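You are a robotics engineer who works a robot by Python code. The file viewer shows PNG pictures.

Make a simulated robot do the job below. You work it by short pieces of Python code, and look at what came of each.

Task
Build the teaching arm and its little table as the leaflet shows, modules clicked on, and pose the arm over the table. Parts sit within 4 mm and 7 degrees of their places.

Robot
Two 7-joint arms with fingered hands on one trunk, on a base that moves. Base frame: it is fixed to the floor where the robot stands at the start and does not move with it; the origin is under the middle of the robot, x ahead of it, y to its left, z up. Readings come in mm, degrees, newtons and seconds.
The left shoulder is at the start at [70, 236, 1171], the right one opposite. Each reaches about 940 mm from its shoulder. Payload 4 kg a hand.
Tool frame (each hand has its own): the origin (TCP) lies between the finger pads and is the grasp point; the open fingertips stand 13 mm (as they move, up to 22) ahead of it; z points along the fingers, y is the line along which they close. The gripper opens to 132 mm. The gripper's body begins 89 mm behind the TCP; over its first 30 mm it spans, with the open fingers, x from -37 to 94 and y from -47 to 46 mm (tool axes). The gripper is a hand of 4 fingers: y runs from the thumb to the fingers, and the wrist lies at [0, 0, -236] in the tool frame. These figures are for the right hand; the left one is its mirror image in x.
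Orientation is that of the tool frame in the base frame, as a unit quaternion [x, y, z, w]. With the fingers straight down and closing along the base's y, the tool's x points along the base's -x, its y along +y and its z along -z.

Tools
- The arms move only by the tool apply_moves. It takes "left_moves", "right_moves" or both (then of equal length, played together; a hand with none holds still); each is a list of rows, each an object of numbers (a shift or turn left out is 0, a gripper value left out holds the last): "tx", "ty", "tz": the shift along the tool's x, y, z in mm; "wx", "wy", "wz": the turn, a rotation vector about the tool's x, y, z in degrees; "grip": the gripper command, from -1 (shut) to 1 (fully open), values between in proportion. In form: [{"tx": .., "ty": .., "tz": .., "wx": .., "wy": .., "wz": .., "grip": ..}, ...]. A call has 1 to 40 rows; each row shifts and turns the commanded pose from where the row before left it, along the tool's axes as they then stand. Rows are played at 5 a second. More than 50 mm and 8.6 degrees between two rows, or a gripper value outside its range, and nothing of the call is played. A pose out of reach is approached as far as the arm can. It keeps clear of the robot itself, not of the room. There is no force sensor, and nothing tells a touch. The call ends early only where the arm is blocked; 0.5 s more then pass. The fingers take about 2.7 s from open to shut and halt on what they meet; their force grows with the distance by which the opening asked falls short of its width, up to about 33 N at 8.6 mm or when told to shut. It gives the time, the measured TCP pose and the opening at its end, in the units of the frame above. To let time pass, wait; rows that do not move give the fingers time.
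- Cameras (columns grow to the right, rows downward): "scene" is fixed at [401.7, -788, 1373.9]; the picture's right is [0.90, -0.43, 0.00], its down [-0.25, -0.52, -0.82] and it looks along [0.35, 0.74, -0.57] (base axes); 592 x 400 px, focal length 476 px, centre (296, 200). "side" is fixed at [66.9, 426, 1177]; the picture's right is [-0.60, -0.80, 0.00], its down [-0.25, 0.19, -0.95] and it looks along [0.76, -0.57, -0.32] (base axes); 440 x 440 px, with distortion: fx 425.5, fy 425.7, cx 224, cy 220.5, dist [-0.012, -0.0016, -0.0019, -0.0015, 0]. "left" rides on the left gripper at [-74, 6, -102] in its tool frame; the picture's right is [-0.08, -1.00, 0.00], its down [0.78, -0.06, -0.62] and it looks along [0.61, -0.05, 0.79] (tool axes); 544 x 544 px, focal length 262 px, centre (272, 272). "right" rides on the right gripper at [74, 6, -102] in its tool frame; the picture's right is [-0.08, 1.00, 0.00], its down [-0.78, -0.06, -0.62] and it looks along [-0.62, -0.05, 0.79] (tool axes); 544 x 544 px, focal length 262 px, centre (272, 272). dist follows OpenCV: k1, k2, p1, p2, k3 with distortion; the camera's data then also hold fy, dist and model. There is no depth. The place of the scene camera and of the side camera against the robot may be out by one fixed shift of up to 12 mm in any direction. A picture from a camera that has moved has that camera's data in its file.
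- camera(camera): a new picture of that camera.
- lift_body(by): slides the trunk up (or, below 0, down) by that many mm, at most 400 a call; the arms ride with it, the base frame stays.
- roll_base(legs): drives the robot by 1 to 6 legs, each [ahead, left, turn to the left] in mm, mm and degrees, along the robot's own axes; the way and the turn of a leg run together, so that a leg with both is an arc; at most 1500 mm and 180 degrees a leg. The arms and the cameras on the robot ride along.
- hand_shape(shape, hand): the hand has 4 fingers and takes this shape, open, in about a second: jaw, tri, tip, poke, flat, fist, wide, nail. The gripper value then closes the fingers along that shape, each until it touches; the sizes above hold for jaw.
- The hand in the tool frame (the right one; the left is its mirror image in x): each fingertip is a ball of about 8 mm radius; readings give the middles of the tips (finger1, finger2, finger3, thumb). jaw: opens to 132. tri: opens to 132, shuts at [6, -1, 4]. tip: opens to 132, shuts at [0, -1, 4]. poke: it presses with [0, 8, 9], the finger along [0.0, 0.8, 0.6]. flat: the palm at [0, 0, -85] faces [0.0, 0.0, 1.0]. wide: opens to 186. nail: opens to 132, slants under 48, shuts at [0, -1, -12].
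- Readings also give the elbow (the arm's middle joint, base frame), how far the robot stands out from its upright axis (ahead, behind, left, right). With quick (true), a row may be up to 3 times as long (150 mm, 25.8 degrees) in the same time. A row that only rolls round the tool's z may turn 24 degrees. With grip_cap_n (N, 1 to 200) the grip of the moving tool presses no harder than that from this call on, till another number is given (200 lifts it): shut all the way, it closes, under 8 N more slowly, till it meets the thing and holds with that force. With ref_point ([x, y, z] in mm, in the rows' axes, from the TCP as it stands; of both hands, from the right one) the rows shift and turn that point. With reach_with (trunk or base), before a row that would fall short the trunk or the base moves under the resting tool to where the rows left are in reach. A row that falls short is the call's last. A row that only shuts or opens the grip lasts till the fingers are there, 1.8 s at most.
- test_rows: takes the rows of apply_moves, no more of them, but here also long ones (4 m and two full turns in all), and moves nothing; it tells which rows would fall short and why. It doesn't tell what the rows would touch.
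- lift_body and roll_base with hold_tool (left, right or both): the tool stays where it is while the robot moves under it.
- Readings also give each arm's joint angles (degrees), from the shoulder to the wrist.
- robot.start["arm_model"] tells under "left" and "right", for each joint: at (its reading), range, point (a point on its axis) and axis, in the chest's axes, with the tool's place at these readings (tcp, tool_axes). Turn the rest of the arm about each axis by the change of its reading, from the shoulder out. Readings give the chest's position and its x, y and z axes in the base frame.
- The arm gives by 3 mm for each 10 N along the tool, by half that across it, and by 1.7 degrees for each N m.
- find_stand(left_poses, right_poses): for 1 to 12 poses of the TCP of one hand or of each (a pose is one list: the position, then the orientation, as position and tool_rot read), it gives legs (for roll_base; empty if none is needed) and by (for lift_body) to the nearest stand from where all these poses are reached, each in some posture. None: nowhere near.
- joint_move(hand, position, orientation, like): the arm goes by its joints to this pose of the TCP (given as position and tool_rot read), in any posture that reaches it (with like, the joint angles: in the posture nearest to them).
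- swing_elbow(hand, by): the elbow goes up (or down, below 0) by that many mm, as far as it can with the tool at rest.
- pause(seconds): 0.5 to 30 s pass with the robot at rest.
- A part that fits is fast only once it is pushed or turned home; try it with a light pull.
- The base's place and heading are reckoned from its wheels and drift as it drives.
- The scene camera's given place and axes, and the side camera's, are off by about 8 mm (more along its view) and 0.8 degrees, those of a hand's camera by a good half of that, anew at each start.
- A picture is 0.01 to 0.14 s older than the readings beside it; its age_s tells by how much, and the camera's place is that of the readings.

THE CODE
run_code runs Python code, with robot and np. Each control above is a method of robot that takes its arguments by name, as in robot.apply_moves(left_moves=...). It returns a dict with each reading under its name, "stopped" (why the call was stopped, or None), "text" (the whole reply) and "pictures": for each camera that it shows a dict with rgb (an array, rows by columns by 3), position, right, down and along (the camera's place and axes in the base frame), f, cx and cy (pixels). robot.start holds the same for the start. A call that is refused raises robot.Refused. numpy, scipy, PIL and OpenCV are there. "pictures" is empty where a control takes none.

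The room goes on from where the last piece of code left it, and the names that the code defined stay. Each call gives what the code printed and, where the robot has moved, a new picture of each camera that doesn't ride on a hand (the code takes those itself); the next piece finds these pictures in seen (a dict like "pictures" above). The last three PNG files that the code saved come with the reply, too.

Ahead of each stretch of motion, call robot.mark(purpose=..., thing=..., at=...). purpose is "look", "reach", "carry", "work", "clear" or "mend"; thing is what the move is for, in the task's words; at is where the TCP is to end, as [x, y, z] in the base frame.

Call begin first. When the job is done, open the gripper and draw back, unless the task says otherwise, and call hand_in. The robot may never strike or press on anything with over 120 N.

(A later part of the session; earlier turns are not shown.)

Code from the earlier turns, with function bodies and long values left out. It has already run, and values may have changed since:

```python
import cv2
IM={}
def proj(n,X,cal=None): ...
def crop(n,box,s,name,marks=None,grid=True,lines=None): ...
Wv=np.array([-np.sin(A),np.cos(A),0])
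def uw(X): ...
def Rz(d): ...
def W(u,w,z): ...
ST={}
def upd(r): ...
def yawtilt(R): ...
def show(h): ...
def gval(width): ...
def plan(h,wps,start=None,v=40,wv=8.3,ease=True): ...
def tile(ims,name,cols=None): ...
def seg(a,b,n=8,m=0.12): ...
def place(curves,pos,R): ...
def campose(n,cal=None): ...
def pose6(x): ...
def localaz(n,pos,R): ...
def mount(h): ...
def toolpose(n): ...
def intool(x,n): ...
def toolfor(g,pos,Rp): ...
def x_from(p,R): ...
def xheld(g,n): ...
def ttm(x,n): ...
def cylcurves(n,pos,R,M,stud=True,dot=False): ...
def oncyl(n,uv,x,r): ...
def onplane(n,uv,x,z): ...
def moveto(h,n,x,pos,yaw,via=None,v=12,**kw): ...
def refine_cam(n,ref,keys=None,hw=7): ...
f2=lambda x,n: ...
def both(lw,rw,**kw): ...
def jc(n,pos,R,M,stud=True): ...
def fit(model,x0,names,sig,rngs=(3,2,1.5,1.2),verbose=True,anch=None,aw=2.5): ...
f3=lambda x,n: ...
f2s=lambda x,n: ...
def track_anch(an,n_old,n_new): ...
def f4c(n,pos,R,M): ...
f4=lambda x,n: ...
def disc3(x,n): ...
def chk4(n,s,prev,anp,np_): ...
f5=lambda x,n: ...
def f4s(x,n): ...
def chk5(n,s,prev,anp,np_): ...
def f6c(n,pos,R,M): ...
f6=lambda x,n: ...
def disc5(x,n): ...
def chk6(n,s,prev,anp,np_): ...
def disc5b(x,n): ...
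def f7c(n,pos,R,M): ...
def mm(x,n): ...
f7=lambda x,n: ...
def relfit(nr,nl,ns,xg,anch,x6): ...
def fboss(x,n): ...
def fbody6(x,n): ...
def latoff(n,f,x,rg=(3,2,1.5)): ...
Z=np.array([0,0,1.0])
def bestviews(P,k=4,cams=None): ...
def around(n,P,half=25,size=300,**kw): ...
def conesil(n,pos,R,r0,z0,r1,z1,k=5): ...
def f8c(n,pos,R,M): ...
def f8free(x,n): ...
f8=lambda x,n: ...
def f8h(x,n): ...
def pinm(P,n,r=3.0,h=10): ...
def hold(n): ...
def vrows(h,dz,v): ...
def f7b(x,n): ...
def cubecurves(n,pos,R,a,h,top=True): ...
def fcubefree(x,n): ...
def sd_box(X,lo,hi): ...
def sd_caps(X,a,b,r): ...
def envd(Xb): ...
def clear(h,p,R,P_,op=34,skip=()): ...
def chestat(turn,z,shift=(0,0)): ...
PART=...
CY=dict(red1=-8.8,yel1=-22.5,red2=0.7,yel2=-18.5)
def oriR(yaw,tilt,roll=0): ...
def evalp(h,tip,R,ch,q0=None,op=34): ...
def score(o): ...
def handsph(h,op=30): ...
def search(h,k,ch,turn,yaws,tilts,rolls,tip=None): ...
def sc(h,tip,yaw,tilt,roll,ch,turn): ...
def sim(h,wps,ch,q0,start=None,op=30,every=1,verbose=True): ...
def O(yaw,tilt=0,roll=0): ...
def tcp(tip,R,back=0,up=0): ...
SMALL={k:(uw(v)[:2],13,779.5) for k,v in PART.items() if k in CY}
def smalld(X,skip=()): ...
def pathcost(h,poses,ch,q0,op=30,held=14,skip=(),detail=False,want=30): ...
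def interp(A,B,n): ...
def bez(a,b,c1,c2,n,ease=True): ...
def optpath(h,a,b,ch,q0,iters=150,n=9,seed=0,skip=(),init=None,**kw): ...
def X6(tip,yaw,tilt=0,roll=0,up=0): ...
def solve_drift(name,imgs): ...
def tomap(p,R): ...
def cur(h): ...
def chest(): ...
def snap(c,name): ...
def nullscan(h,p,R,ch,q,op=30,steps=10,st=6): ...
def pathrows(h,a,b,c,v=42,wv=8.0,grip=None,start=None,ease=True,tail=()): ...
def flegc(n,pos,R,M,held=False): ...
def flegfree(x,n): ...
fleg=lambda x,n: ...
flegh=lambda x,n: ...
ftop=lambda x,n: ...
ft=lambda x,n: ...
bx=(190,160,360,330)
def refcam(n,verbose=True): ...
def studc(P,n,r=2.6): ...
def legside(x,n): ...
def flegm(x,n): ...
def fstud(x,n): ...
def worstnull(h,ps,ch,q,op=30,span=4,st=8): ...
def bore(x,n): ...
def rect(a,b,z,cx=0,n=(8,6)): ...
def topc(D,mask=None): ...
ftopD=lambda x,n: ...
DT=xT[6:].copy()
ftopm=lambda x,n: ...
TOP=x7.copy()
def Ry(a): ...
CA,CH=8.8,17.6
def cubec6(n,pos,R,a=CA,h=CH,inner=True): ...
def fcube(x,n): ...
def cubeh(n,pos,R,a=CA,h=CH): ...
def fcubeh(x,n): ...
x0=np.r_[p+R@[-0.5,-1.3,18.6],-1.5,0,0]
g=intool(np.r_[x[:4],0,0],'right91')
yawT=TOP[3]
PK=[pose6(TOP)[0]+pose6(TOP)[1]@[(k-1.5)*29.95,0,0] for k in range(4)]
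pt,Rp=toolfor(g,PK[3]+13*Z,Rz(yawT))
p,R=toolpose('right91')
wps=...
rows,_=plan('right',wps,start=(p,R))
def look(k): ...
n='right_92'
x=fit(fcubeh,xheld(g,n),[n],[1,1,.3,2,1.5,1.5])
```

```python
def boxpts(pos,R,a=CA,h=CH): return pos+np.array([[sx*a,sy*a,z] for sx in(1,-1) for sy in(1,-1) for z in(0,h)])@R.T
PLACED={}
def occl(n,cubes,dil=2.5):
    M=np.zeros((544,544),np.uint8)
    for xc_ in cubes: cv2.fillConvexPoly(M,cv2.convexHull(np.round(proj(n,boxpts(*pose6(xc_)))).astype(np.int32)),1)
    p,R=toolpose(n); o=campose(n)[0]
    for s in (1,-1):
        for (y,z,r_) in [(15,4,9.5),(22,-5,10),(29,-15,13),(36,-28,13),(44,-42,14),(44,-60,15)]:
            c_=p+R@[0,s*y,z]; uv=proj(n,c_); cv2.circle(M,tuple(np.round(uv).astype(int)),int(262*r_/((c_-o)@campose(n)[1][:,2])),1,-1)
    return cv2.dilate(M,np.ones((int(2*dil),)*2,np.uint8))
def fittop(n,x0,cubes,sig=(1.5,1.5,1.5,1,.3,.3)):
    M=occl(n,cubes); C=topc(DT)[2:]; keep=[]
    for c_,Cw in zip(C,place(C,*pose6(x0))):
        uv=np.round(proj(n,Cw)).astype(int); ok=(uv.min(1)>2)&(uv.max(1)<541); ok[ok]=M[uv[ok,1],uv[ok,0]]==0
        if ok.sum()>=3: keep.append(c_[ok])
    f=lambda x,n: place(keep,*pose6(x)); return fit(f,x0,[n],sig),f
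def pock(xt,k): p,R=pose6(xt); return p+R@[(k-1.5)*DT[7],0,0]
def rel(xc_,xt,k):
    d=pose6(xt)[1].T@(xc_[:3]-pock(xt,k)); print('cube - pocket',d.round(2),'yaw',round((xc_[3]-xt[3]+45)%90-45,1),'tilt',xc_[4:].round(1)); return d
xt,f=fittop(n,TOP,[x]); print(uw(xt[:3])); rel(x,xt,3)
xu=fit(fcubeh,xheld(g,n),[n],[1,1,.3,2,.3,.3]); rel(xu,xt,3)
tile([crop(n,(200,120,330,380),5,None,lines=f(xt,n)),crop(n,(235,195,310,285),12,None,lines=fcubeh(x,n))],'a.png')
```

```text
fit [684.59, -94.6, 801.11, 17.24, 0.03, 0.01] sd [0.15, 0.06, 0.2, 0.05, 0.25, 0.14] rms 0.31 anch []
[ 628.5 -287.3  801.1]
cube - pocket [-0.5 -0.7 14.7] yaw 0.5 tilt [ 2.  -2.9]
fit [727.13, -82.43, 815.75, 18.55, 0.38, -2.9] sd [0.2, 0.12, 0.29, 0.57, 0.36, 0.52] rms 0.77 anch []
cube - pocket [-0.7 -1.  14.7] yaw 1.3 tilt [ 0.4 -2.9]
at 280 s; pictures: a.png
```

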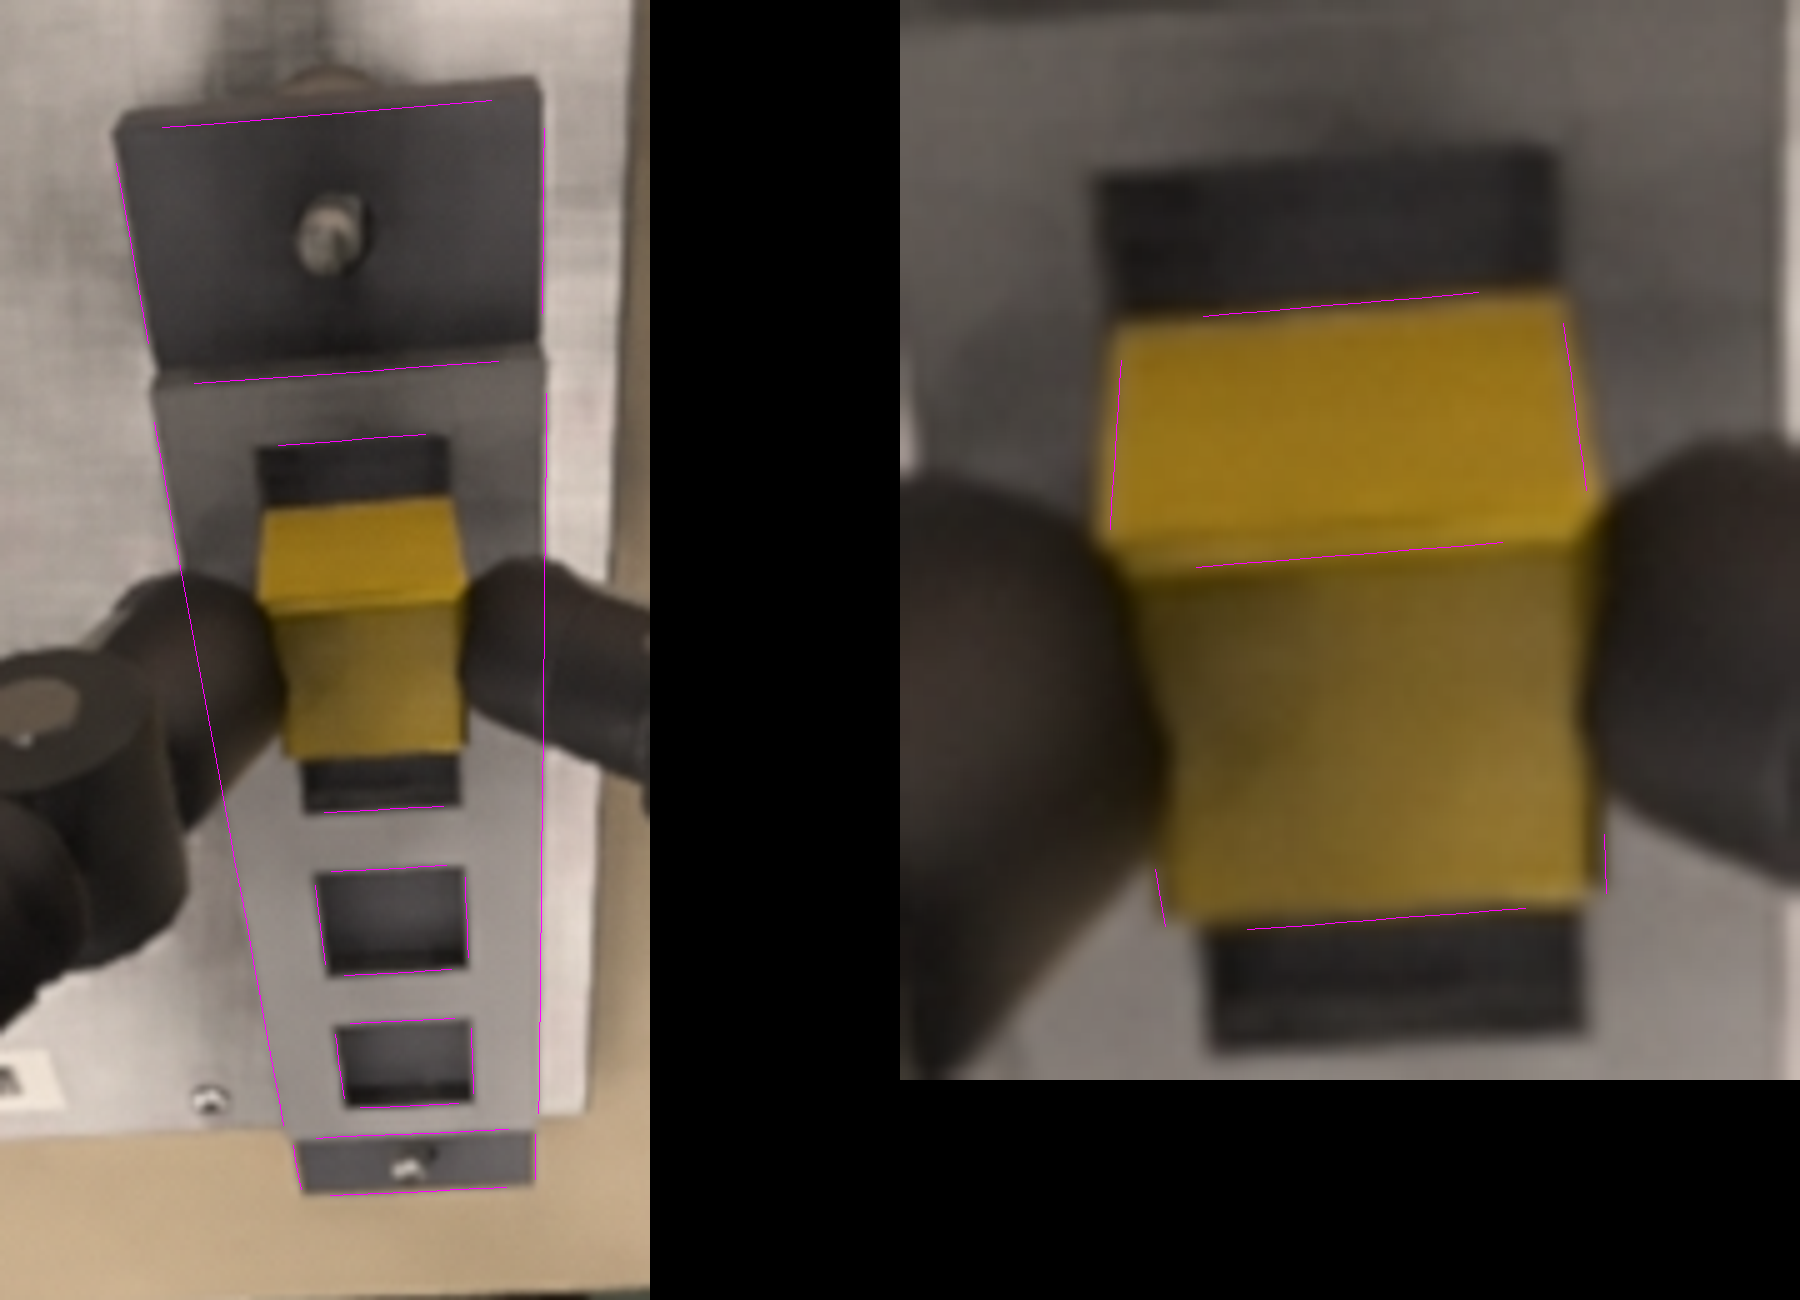

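```python
p,R=cur('right'); d=pose6(xt)[1]@[0.6,0.9,0]
rows,_=plan('right',[(p+d-4*Z,None,None,5),(p+d-8*Z,None,None,4.1),(p+d-14.3*Z,None,None,2.2)],ease=False)
r=upd(robot.apply_moves(right_moves=rows+hold(1))); show('right')
look(93); n='right_93'
def cubeh(n,pos,R,a=9.0,h=18.0,bottom=True):
    m=a-2; c=0.45
    C=[seg([-a+c,-m,h-c],[-a+c,m,h-c],10),seg([a-c,a-.1,6],[a-c,a-.1,h-1],8),seg([a-c,-a+.1,6],[a-c,-a+.1,h-1],8),seg([-a,a-.2,h-.8],[-a+4,a-.2,h-.8],3),seg([-a,-a+.2,h-.8],[-a+4,-a+.2,h-.8],3)]
    return C+([seg([a-c,-m,c],[a-c,m,c],10)] if bottom else [])
def fcubei(x,n):
    pos,R=pose6(x); return place(cubeh(n,pos,R,bottom=False),pos,R)
x92=fit(fcubeh,xheld(g,'right_92'),['right_92'],[1,1,.5,2,1,1]); print(intool(x92,'right_92')[0]); rel(x92,xt,3); g=intool(x92,'right_92')
x=fit(fcubei,xheld(g,n),[n],[1,1,.3,2,1,1]); print(intool(x,n)[0])
xt2,f=fittop(n,xt,[x]); rel(x,xt2,3)
tile([crop(n,(215,170,325,300),7,None,lines=fcubei(x,n)),crop('right_92',(215,170,325,300),7,None,lines=fcubeh(x92,'right_92')),around('side_93',PK[3]+10*Z,30,450)],'a.png')
```

```text
right t 281.1 stopped None uw [ 671.6 -287.3  820.2] yaw/tilt/roll [-162.25, 0.04, -0.12] w 14.0 
  q [88.6, 32.0, -111.0, 116.7, -70.7, -10.8, -81.4] elbow [ 717.1 -544.5 1231.4] chest z 1249.6 
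  tips [[22.5, 86.9, 0.0], [0.2, 13.6, 5.3], [-23.4, 77.0, 3.8], [-0.1, -17.1, 2.9]]
fit [728.51, -81.83, 818.25, 17.63, 0.86, -0.11] sd [0.25, 0.23, 0.41, 0.57, 0.92, 0.85] rms 0.47 anch []
[ 1.4 -0.9 15.9]
cube - pocket [ 0.8 -0.8 17.1] yaw 0.4 tilt [ 0.9 -0.1]
fit [727.51, -80.2, 805.5, 17.65, 0.82, -0.04] sd [0.39, 0.22, 0.47, 0.58, 0.79, 0.97] rms 0.35 anch []
[ 1.9 -0.9 15.1]
fit [685.27, -93.82, 803.17, 17.23, -0.22, 0.32] sd [0.13, 0.06, 0.19, 0.06, 0.33, 0.16] rms 0.48 anch []
cube - pocket [-0.5  0.5  2.6] yaw 0.4 tilt [ 0.8 -0. ]
at 281 s; pictures: scene, side
```

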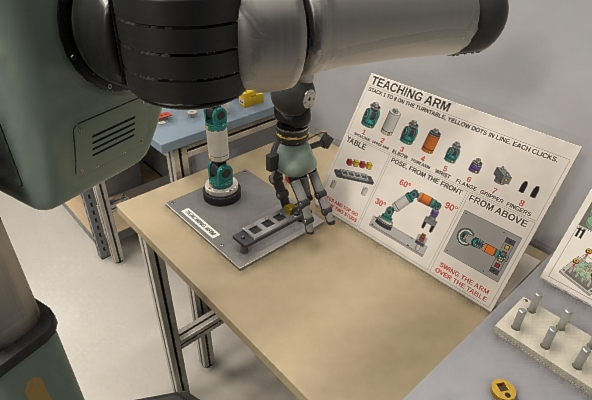

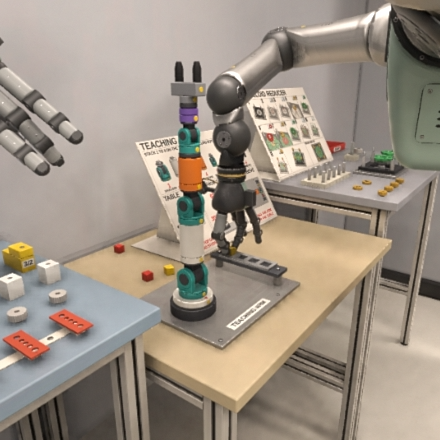

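```python
tile([crop(n,(215,170,325,300),7,None),crop(n,(215,170,325,300),7,None,lines=f(xt2,n)),around('side_93',PK[3]+10*Z,30,700),around('scene_93',PK[3]+10*Z,30,700)],'a.png',2)
print(np.round(proj(n,boxpts(*pose6(x))),1)[:2])
a_=IM['right_92'][1]['rgb'].astype(int); b_=IM['right_93'][1]['rgb'].astype(int)
for im in (a_,b_):
    col=im[195:290,268:276].mean(1); yl=(col[:,0]-col[:,2]); print(np.where(yl>35)[0][[0,-1]]+195)
```

```text
[[253.1 221. ]
 [251.2 240.7]]
[220 271]
[223 271]
at 281 s; pictures: a.png
```

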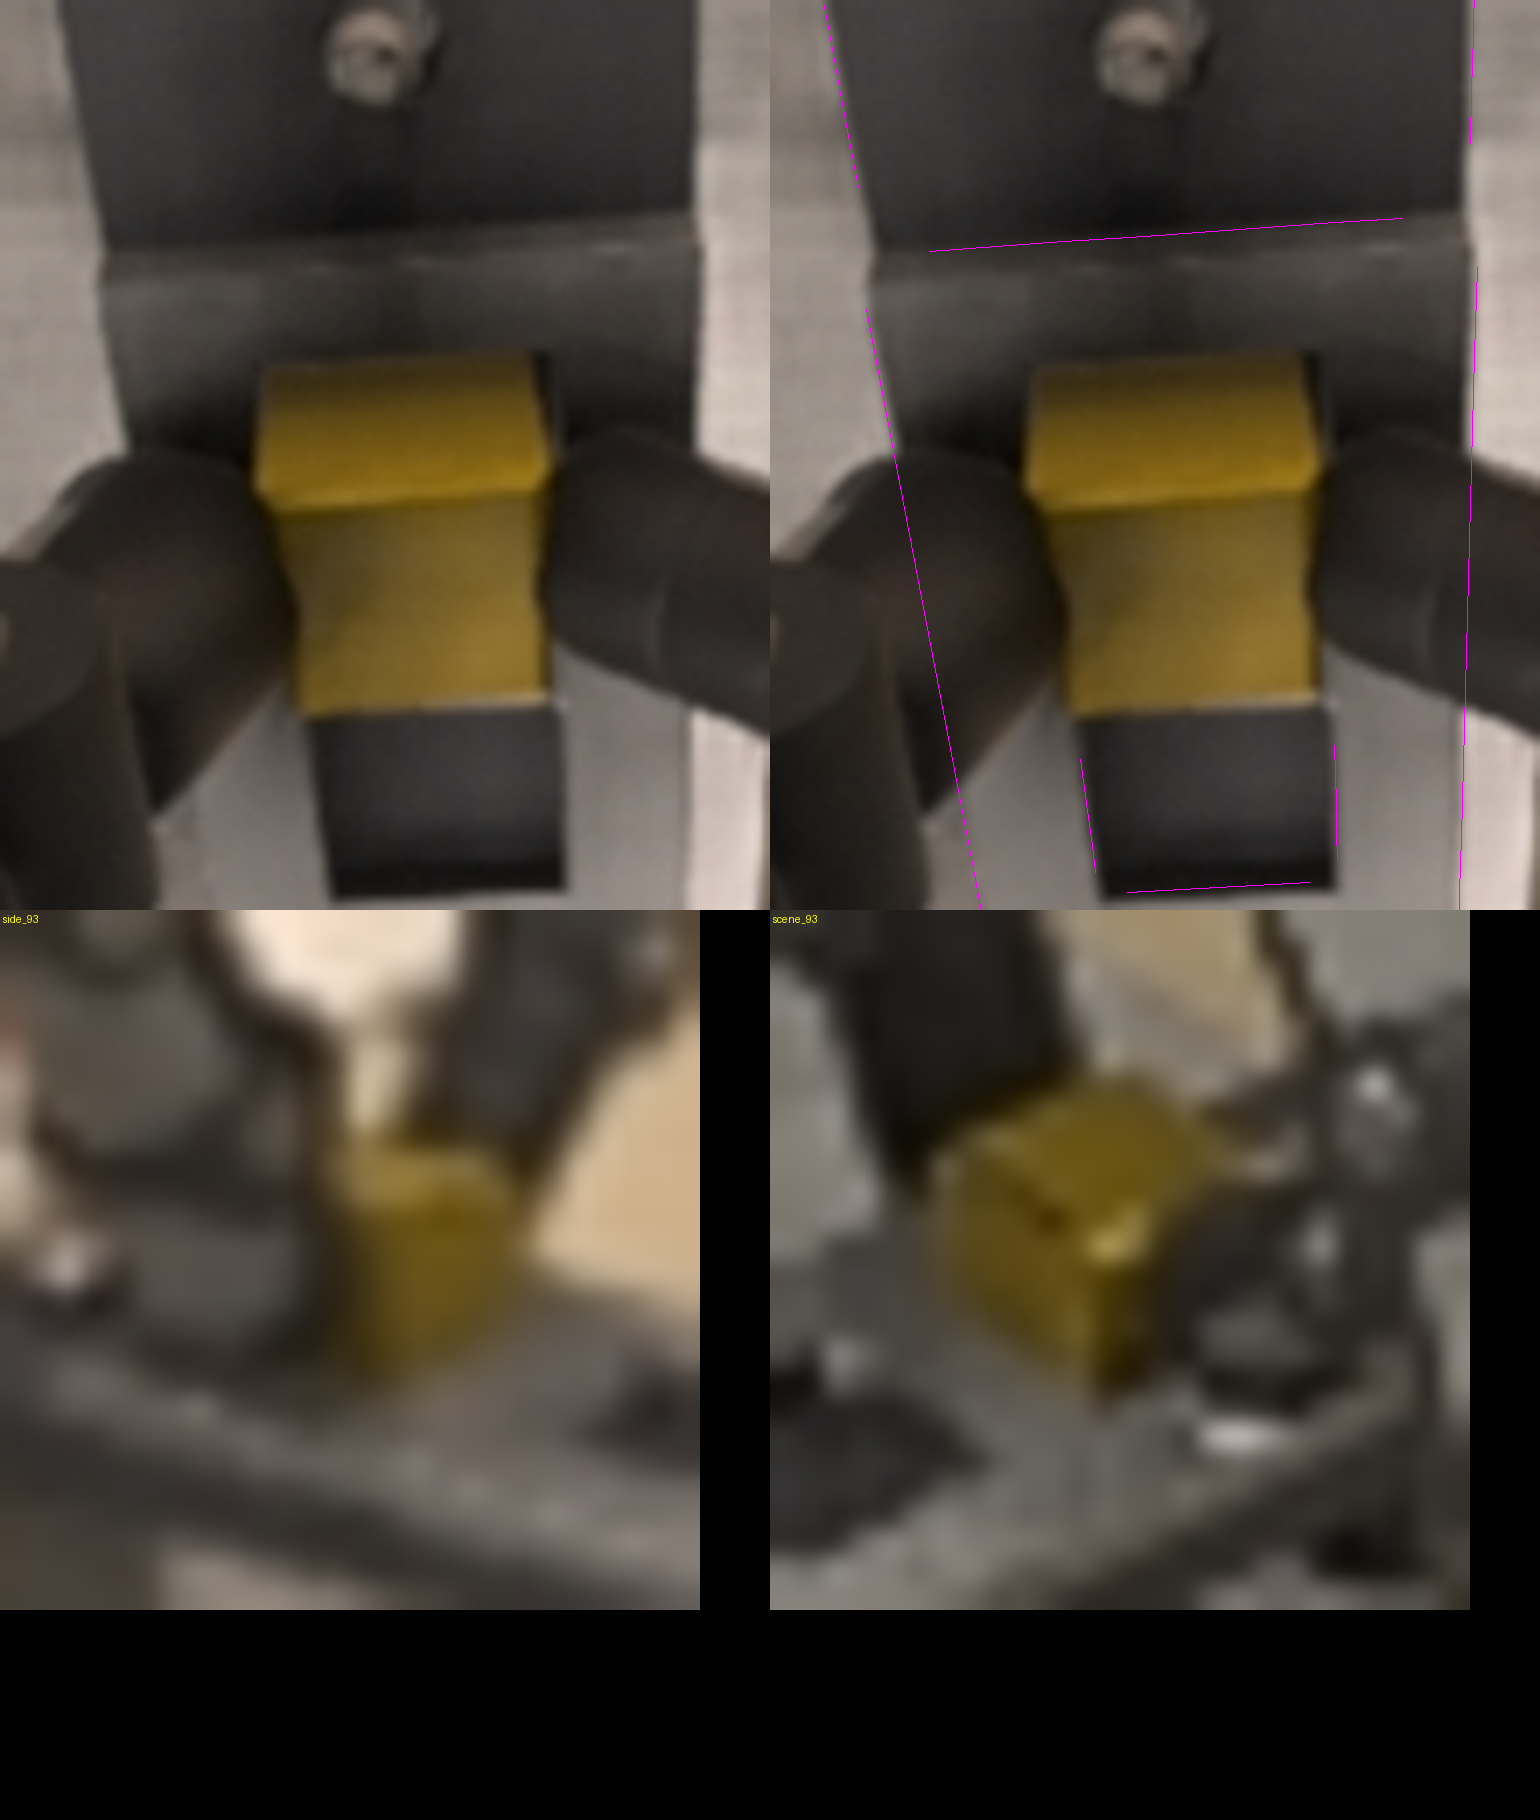

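```python
p,R=cur('right')
robot.mark(purpose='clear',thing='yellow cube',at=(p+25*Z).round(1).tolist())
r=upd(robot.apply_moves(right_moves=[dict(grip=gval(34))],grip_cap_n=20)); show('right')
look(94); n='right_94'
x=fit(fcubei,x,[n],[1,1,2,2,1,1]); xt2,f=fittop(n,xt,[x]); rel(x,xt2,3); PLACED[3]=x
crop(n,(200,150,340,320),5,'a.png')
SMALL['c3']=(uw(PK[3])[:2],13,819)
ch=chest(); q0=np.array(ST['right_joint angles'])
for k,(yw,tl,rl) in dict(red1=(-9,0,0),yel1=(-22,10,0),red2=(1,20,4)).items():
    tip=np.r_[PART[k][:2],775]
    for tl_ in (0,10,20,30):
        s,o=sc('right',tip,yw,tl_,0,ch,16); print(k,tl_,round(s),None if o is None else (o[0].round().tolist(),{a:b for a,b in o[1].items() if b[0]<45}))
for k in range(3):
    for tl_ in (0,10,20):
        s,o=sc('right',PK[k]+13*Z,0.5,tl_,0,ch,16); print('P',k,tl_,round(s),None if o is None else (o[0].round().tolist(),{a:b for a,b in o[1].items() if b[0]<45}))
```

```text
right t 283.0 stopped None uw [ 671.4 -287.2  820.2] yaw/tilt/roll [-162.36, 0.04, -0.12] w 35.8 
  q [88.6, 32.1, -111.0, 116.7, -70.7, -10.8, -81.4] elbow [ 716.9 -546.4 1229.9] chest z 1249.6 
  tips [[23.1, 98.0, -8.3], [0.7, 25.2, 5.5], [-22.5, 101.4, -12.0], [0.0, -27.2, 2.6]]
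fit [727.2, -80.0, 804.86, 17.08, 0.35, -0.25] sd [0.38, 0.22, 0.45, 0.58, 0.83, 0.99] rms 0.2 anch []
fit [685.38, -93.86, 803.23, 17.26, -0.18, 0.31] sd [0.12, 0.05, 0.18, 0.05, 0.31, 0.16] rms 0.44 anch []
cube - pocket [-0.8  0.8  1.9] yaw -0.2 tilt [ 0.4 -0.2]
red1 0 45 ([85.0, 7.0, -113.0, 69.0, -66.0, 3.0, 90.0], {'table': (4, 'hand8')})
red1 10 32 ([84.0, 7.0, -112.0, 76.0, -68.0, -10.0, 96.0], {'stack': (32, 'hand4'), 'table': (4, 'hand8')})
red1 20 17 ([83.0, 5.0, -113.0, 81.0, -70.0, -23.0, 103.0], {'stack': (17, 'hand4'), 'tt': (30, 'hand4'), 'table': (4, 'hand8')})
red1 30 -11 ([81.0, 2.0, -115.0, 83.0, -75.0, -34.0, 111.0], {'stack': (-11, 'wrist'), 'tt': (9, 'hand4'), 'table': (4, 'hand8')})
yel1 0 20 ([85.0, 16.0, -112.0, 81.0, -66.0, -1.0, 105.0], {'leaf': (20, 'hand11'), 'table': (4, 'hand8')})
yel1 10 23 ([85.0, 13.0, -113.0, 86.0, -69.0, -12.0, 113.0], {'stack': (37, 'hand4'), 'leaf': (23, 'hand11'), 'table': (4, 'hand8')})
yel1 20 22 ([85.0, 8.0, -115.0, 88.0, -74.0, -22.0, 121.0], {'stack': (22, 'hand4'), 'tt': (30, 'hand4'), 'leaf': (26, 'hand11'), 'table': (4, 'hand8')})
yel1 30 -19 ([84.0, 2.0, -119.0, 87.0, -80.0, -29.0, 130.0], {'stack': (-19, 'wrist'), 'tt': (9, 'hand4'), 'leaf': (27, 'hand12'), 'table': (4, 'hand8')})
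red2 0 -99 None
red2 10 1 ([83.0, 5.0, -117.0, 41.0, -60.0, 7.0, 58.0], {'leaf': (1, 'wrist'), 'wall': (23, 'hand20'), 'table': (4, 'hand8')})
red2 20 9 ([82.0, 13.0, -112.0, 58.0, -57.0, -12.0, 63.0], {'leaf': (9, 'wrist'), 'wall': (26, 'hand20'), 'table': (4, 'hand8')})
red2 30 6 ([81.0, 16.0, -112.0, 68.0, -53.0, -27.0, 67.0], {'leaf': (6, 'hand1'), 'wall': (30, 'hand20'), 'table': (4, 'hand8')})
P 0 0 30 ([89.0, 26.0, -116.0, 129.0, -69.0, -17.0, 116.0], {'tt': (30, 'hand20'), 'table': (36, 'hand8')})
P 0 10 30 ([91.0, 17.0, -121.0, 133.0, -73.0, -27.0, 130.0], {'tt': (30, 'hand20'), 'table': (36, 'hand8')})
P 0 20 18 ([93.0, 3.0, -128.0, 135.0, -78.0, -35.0, 150.0], {'tt': (31, 'hand20'), 'table': (36, 'hand8')})
P 1 0 27 ([90.0, 28.0, -115.0, 125.0, -69.0, -14.0, 110.0], {'tt': (27, 'hand20'), 'table': (36, 'hand8')})
P 1 10 27 ([91.0, 22.0, -119.0, 130.0, -72.0, -26.0, 122.0], {'tt': (27, 'hand20'), 'table': (36, 'hand8')})
P 1 20 21 ([93.0, 10.0, -126.0, 133.0, -77.0, -35.0, 140.0], {'tt': (27, 'hand20'), 'table': (36, 'hand8')})
P 2 0 27 ([90.0, 30.0, -115.0, 121.0, -68.0, -12.0, 104.0], {'tt': (27, 'hand16'), 'table': (36, 'hand8')})
P 2 10 27 ([91.0, 25.0, -118.0, 126.0, -71.0, -24.0, 115.0], {'tt': (27, 'hand16'), 'table': (36, 'hand8')})
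P 2 20 25 ([92.0, 17.0, -123.0, 129.0, -76.0, -35.0, 130.0], {'tt': (28, 'hand16'), 'table': (36, 'hand8')})
at 283 s; pictures: scene, side, a.png
```

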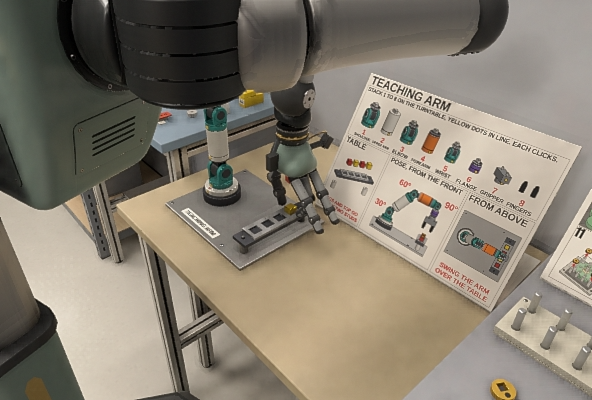

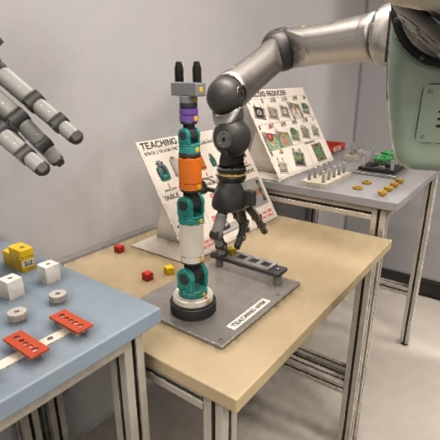

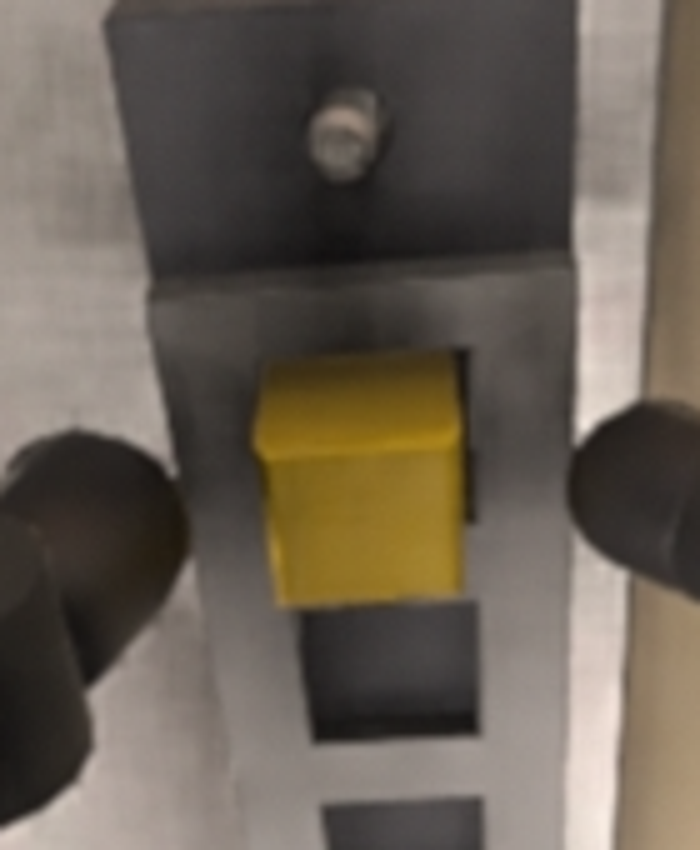

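```python
p,R=cur('right'); a=np.r_[uw(p+30*Z),180.9,0,0]
tipR=np.r_[PART['red1'][:2],775]; b=X6(tipR,-9,0,0,35)
init=[[665,-300,880,117,0,0],[700,-280,880,10,0,0]]
c_,q1=optpath('right',a,b,ch,q0,init=init,iters=160,n=12,want=38)
worstnull('right',bez(a,b,c_[0],c_[1],14),ch,q0)
```

```text
ctrl [[629, -302, 891, 68, 10, 0], [757, -260, 849, 3, 10, 0]] f 1231 {'stack': (36, 'hand16', 12), 'tt': (36, 'hand16', 14), 'leaf': (34, 'hand11', 16), 'table': (39, 'hand8', 19), 'small': (16, '', 19), 'joint': (32, 'J5', 0)} qend [85, 9, -106, 71, -73, 1, 89]
{'stack': ((36, 'hand16'), 8), 'leaf': ((34, 'hand11'), 11)}
at 283 s; pictures: none, as the robot has not moved
```

```python
p,R=cur('right')
rows0,ps0=plan('right',[(p+12*Z,None,None,12),(W(*a[:3]),O(*a[3:]),None,19)],ease=False)
rows=rows0+pathrows('right',a,b,c_,start=ps0[-1],grip=gval(36))
print(len(rows)); t_=robot.test_rows(right_moves=rows); print(t_['text'][:200])
if 'every row is in reach' in t_['text']:
    robot.mark(purpose='reach',thing='red cube',at=W(*b[:3]).round(1).tolist())
    r=upd(robot.apply_moves(right_moves=rows+hold(2))); show('right')
    look(95); n='right_95'
    def cubeall(n,pos,R,a=9.0,h=18.0,c=0.4):
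        o=R.T@(campose(n)[0]-pos); C=[]; m=a-2
        vis={(ax,s):o[ax]*s>a for ax in(0,1) for s in(1,-1)}
        def P(ax,s,t,z,k): return [s*(a-k),t,z] if ax==0 else [t,s*(a-k),z]
        for (ax,s),v in vis.items():
            k=c if abs(o[ax])>25 else 0.1
            C.append(seg(P(ax,s,-m,c,k),P(ax,s,m,c,k),8) if v else seg(P(ax,s,-m,h-(c if k==c else .8),k),P(ax,s,m,h-(c if k==c else .8),k),8))
        for sx in (1,-1):
            for sy in (1,-1):
                if vis[(0,sx)]!=vis[(1,sy)]: C.append(seg([sx*(a-.7),sy*(a-.1),2],[sx*(a-.7),sy*(a-.1),h-2],6))
        return C
    def fcube(x,n):
        pos,R=pose6(x); return place(cubeall(n,pos,R),pos,R)
    xc=fit(fcube,[*PART['red1'][:2],762,16.7+CY['red1'],0,0],[n],[3,3,1,5,.05,.05],rngs=(5,4,3,2,1.5,1.2)); print(uw(xc[:3]),xc[3]-16.7,intool(xc,n)[0])
    tile([crop(n,(0,0,544,544),1.4,None),around(n,xc[:3]+9*Z,25,760,lines=fcube(xc,n))],'a.png')
```

```text
29
every row is in reach
right fingertips at the last pose, as now bent (base frame): [[763.0, 182.0, 821.0], [796.0, 113.0, 808.0], [808.0, 192.0, 825.0], [803.0, 61.0, 810.0]]
right t 289.4 stopped None uw [ 790.6 -148.   813.5] yaw/tilt/roll [7.72, 0.08, 0.34] w 37.3 
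  q [86.1, 8.7, -107.7, 72.6, -71.0, 1.5, 90.3] elbow [ 714.6 -405.1 1219.2] chest z 1251.4 
  tips [[22.9, 96.4, -6.2], [-0.7, 26.0, 5.4], [-22.5, 101.4, -12.0], [0.0, -27.8, 2.7]]
fit [797.82, 84.93, 760.67, 8.26, -0.0, -0.0] sd [0.3, 0.07, 0.63, 0.68, 0.05, 0.05] rms 0.22 anch []
[ 788.6 -147.9  760.7] -8.438864918845173 [ 0.6 -0.4 53.1]
at 289 s; pictures: scene, side, a.png
```

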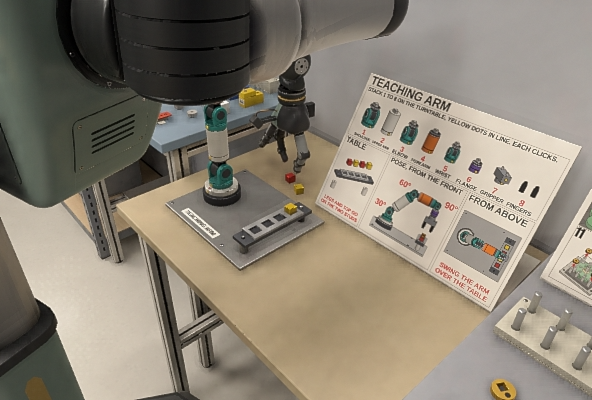

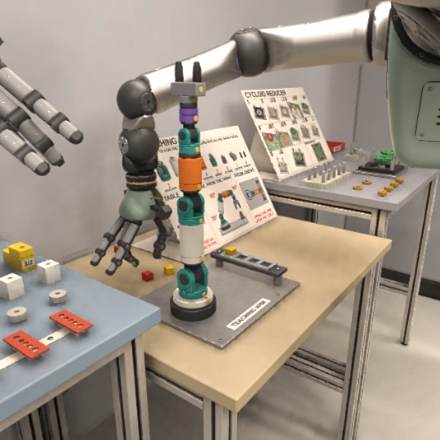

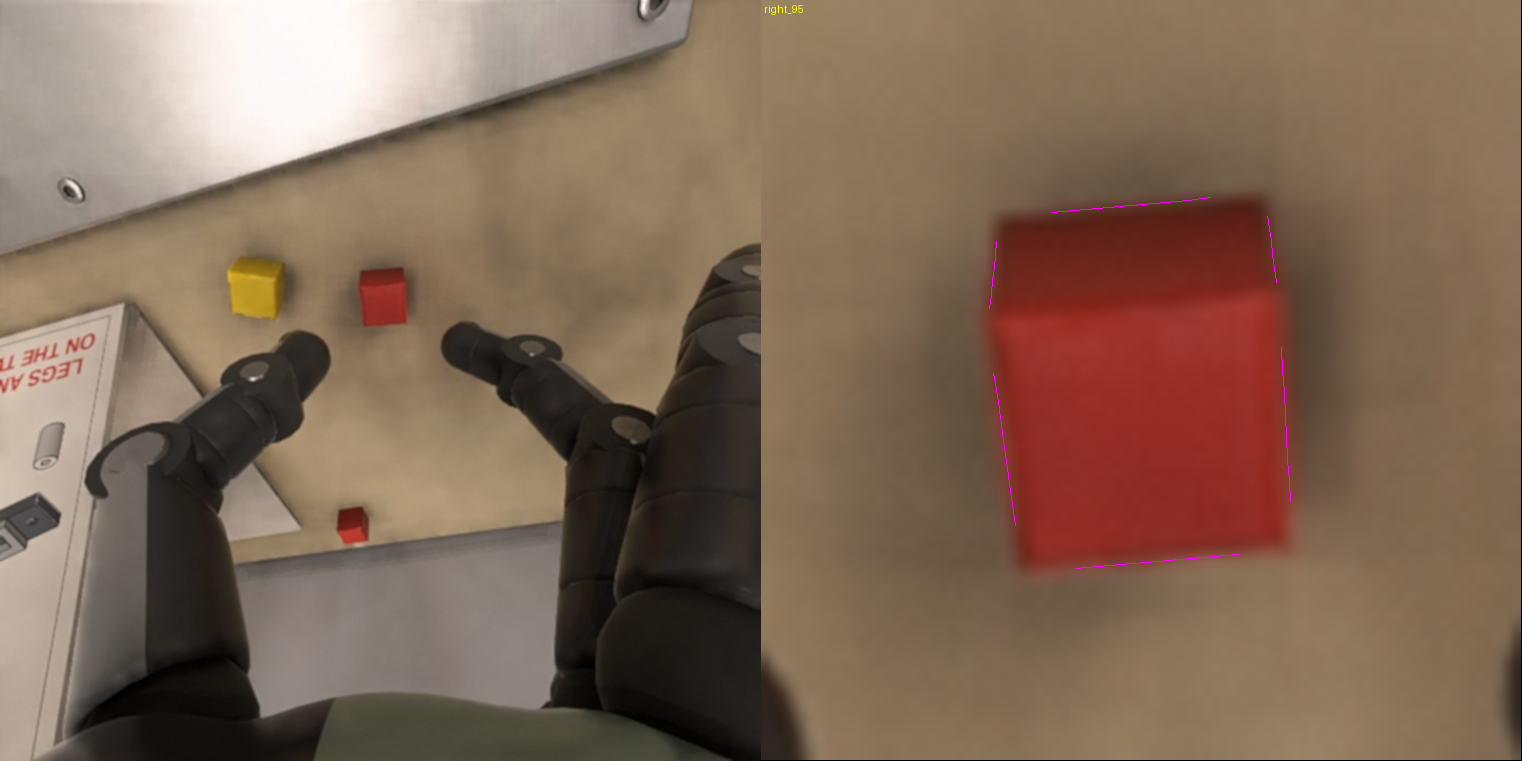

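```python
def godown(xc,n,Rg,zt=18.8,xt_=0.0,w=27,extra=(),v=10):
    """pinch pose for a cube standing at xc (seen in picture n): the middle of the pinch 4.3 mm ahead of the TCP"""
    tip=xc[:3]+(zt-4.3)*Z; pg=tcp(tip,Rg)+Rg[:,1]*1.0
    p,R=toolpose(n)
    rows,_=plan('right',list(extra)+[(pg+12*Z,Rg,gval(w),v),(pg+4*Z,Rg,gval(w),8.1),(pg+1*Z,Rg,gval(w),3.1),(pg,Rg,gval(w),2)],start=(p,R),ease=False)
    return rows,pg
xc[2]=761.0
rows,pg=godown(xc,n,oriR(xc[3],0,0))
robot.mark(purpose='reach',thing='red cube',at=pg.round(1).tolist())
r=upd(robot.apply_moves(right_moves=rows+hold(1))); show('right')
look(96); n='right_96'
x=fit(fcube,xc,[n],[2,2,2,3,.05,.05],rngs=(4,3,2,1.5,1.2)); print(uw(x[:3]),x[3]-16.7,intool(x,n)[0])
tile([crop(n,(150,160,360,330),4,None,lines=fcube(x,n)),around('scene_96',x[:3]+9*Z,40,680)],'a.png')
```

```text
right t 290.9 stopped None uw [ 791.  -148.9  778.3] yaw/tilt/roll [8.18, 0.18, 0.1] w 25.6 
  q [82.8, 7.4, -109.3, 68.8, -68.3, 0.3, 87.7] elbow [ 707.3 -399.9 1197.3] chest z 1251.4 
  tips [[23.3, 102.2, -12.6], [0.1, 21.7, 5.2], [-22.8, 103.6, -12.2], [0.7, -23.2, 3.5]]
fit [799.34, 84.11, 760.97, 8.55, -0.0, -0.01] sd [0.27, 0.06, 0.42, 0.61, 0.05, 0.05] rms 0.32 anch []
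[ 789.8 -149.1  761. ] -8.151533369947703 [ 1.3 -0.3 19. ]
at 291 s; pictures: scene, side, a.png
```

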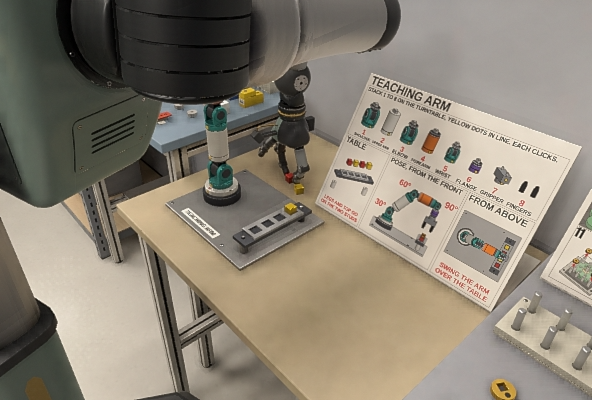

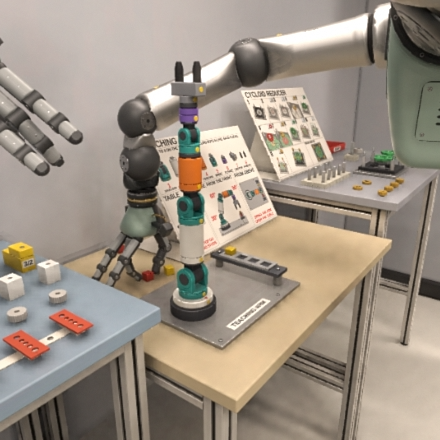

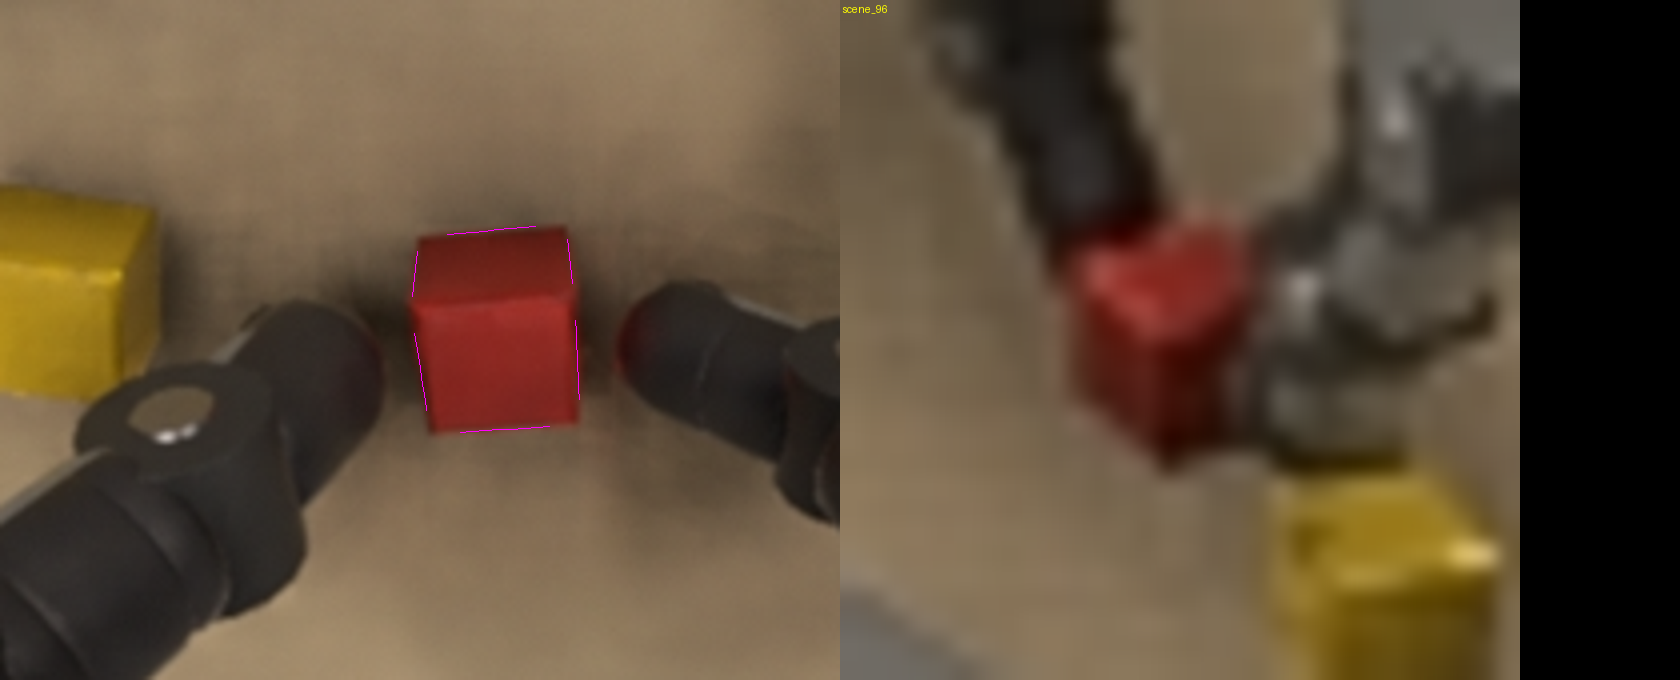

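```python
r=upd(robot.apply_moves(right_moves=[dict(tx=0.9,ty=0.5),dict(grip=gval(8))],grip_cap_n=8)); show('right')
look(97); n='right_97'
def fcubeh(x,n):
    pos,R=pose6(x); k=int(np.round(np.degrees(np.arctan2(*(R.T@(campose(n)[0]-pos))[1::-1]))/90)); R=R@Rz(90*k); return place(cubeh(n,pos,R),pos,R)
def fcubei(x,n):
    pos,R=pose6(x); k=int(np.round(np.degrees(np.arctan2(*(R.T@(campose(n)[0]-pos))[1::-1]))/90)); R=R@Rz(90*k); return place(cubeh(n,pos,R,bottom=False),pos,R)
p,R=toolpose(n); x=fit(fcubeh,np.r_[p+R@[0.5,-1,19],x[3],0,0],[n],[2,2,.2,3,.5,.5]); print(uw(x[:3]),x[3]-16.7,intool(x,n)[0])
g=intool(np.r_[x[:4],0,0],n); SMALL.pop('red1')
TOP[:3]=W(628.3,-287.0,801.0); TOP[3]=17.25; PK=[pock(TOP,k) for k in range(4)]
pt,Rp=toolfor(g,PK[2]+13*Z,Rz(TOP[3]))
def x6of(p,R): yt=yawtilt(R); return np.r_[uw(p),yt[0]-16.7,yt[1],yt[2]]
a=x6of(p+25*Z,R); b=x6of(pt+14*Z+12*Wv,Rp); print(a,b)
ch=chest(); q0=np.array(ST['right_joint angles'])
c_,q1=optpath('right',a,b,ch,q0,init=[[770,-170,860,-9,0,0],[690,-270,870,-5,0,0]],iters=150,n=10,want=36,op=18)
crop(n,bx,4,'a.png',lines=fcubeh(x,n))
```

```text
right t 292.6 stopped None uw [ 790.6 -146.8  779.8] yaw/tilt/roll [8.18, 0.18, 0.1] w 16.1 
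  q [82.8, 7.3, -109.3, 68.7, -68.3, 0.3, 87.8] elbow [ 706.9 -397.3 1198.9] chest z 1251.3 
  tips [[23.0, 90.9, -2.5], [-0.2, 14.0, 4.8], [-23.4, 90.9, -4.0], [-0.1, -17.0, 3.4]]
fit [798.13, 85.08, 760.57, 8.66, -0.05, -0.17] sd [0.25, 0.14, 0.4, 0.58, 0.48, 0.51] rms 0.44 anch []
[ 788.9 -147.9  760.6] -8.038307948251447 [ 0.3 -0.2 18.5]
[ 789.2 -147.7  804.1   -8.7    0.     0.1] [ 643.5 -274.7  846.5   -0.1    0.     0.1]
ctrl [[759, -216, 856, 11, -1, 0], [655, -299, 877, -2, -9, 0]] f 512 {'stack': (36, 'hand16', 10), 'table': (37, 'hand8', 0), 'small': (9, '', 19), 'joint': (34, 'J5', 3)} qend [92, 29, -111, 122, -72, -9, 108]
at 293 s; pictures: scene, side, a.png
```

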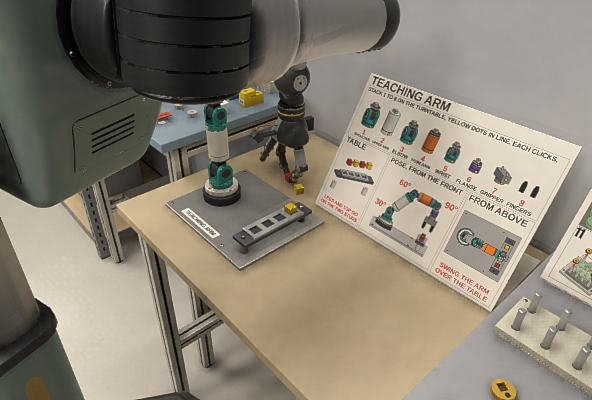

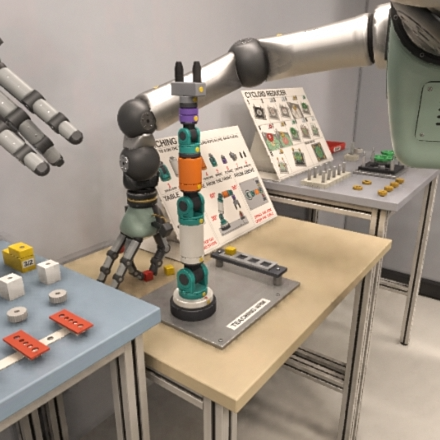

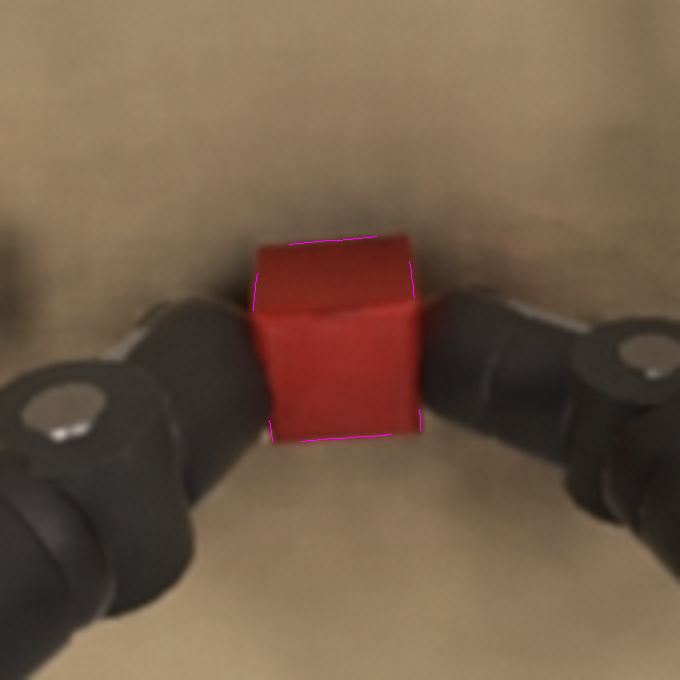

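```python
def carry(n,g,k,ctrl,up=25,look_id=None,thing='red cube',op=18,Rc=None):
    p,R=toolpose(n); pt,Rp=toolfor(g,PK[k]+12.5*Z,Rz(TOP[3]) if Rc is None else Rc)
    a=x6of(p+up*Z,R); b=x6of(pt+12*Z,Rp); ch=chest(); q0=np.array(ST['right_joint angles'])
    cost,worst,Qs=pathcost('right',bez(a,b,np.array(ctrl[0],float),np.array(ctrl[1],float),20),ch,q0,op=op,detail=True); print({k_:v for k_,v in worst.items() if v[0]<45})
    rows0,ps0=plan('right',[(p+7*Z,None,None,7),(p+up*Z,None,None,19)],start=(p,R),ease=False)
    rows=rows0+pathrows('right',a,b,np.array(ctrl,float),start=ps0[-1],v=38,tail=[(pt+4*Z,Rp,None,9),(pt,Rp,None,5)])
    t_=robot.test_rows(right_moves=rows); print(len(rows),t_['text'][:60])
    return rows,pt,worst,'every row is in reach' in t_['text']
rows,pt,worst,ok=carry(n,g,2,[[762,-215,858,8,0,0],[660,-292,878,0,-4,0]])
if ok and worst['stack'][0]>=30 and worst['small'][0]>=6:
    robot.mark(purpose='carry',thing='red cube',at=(pt-12.5*Z).round(1).tolist())
    r=upd(robot.apply_moves(right_moves=rows+hold(1))); show('right')
    look(98); n='right_98'
    x=fit(fcubeh,xheld(g,n),[n],[1,1,.2,2,.7,.7]); print(intool(x,n)[0])
    PLACED[3]=np.r_[PK[3],TOP[3],0,0]
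    xt,f=fittop(n,TOP,[x,PLACED[3]]); print(uw(xt[:3])); rel(x,xt,2)
    tile([crop(n,(170,20,370,360),3,None,lines=f(xt,n)),crop(n,(225,185,320,295),9,None,lines=fcubeh(x,n))],'a.png')
```

```text
{'stack': (37, 'hand16', 11), 'tt': (41, 'hand16', 19), 'leaf': (44, 'hand10', 1), 'table': (37, 'hand8', 0), 'small': (6, '', 19), 'joint': (34, 'J5', 3), 'ikerr': (40, '', 0)}
12 every row is in reach
right fingertips at the last pose, as 
right t 295.4 stopped None uw [ 644.6 -287.   832.4] yaw/tilt/roll [16.71, -0.09, -0.22] w 15.9 
  q [93.3, 29.9, -115.5, 122.5, -68.1, -10.2, 106.5] elbow [ 717.3 -533.9 1256.5] chest z 1251.0 
  tips [[22.8, 81.9, 2.4], [-0.2, 14.0, 4.8], [-23.4, 76.9, 2.8], [-0.1, -17.0, 3.4]]
fit [697.72, -90.46, 816.08, 16.65, -0.22, 0.73] sd [0.28, 0.17, 0.48, 0.5, 0.62, 1.0] rms 0.92 anch []
[ 1.9  0.2 16.2]
fit [683.14, -93.28, 800.96, 17.25, 0.02, 0.06] sd [0.04, 0.04, 0.13, 0.06, 0.27, 0.14] rms 0.34 anch []
[ 627.5 -285.7  801. ]
cube - pocket [-0.2 -1.6 15.1] yaw -0.6 tilt [-0.2  0.7]
at 295 s; pictures: scene, side, a.png
```

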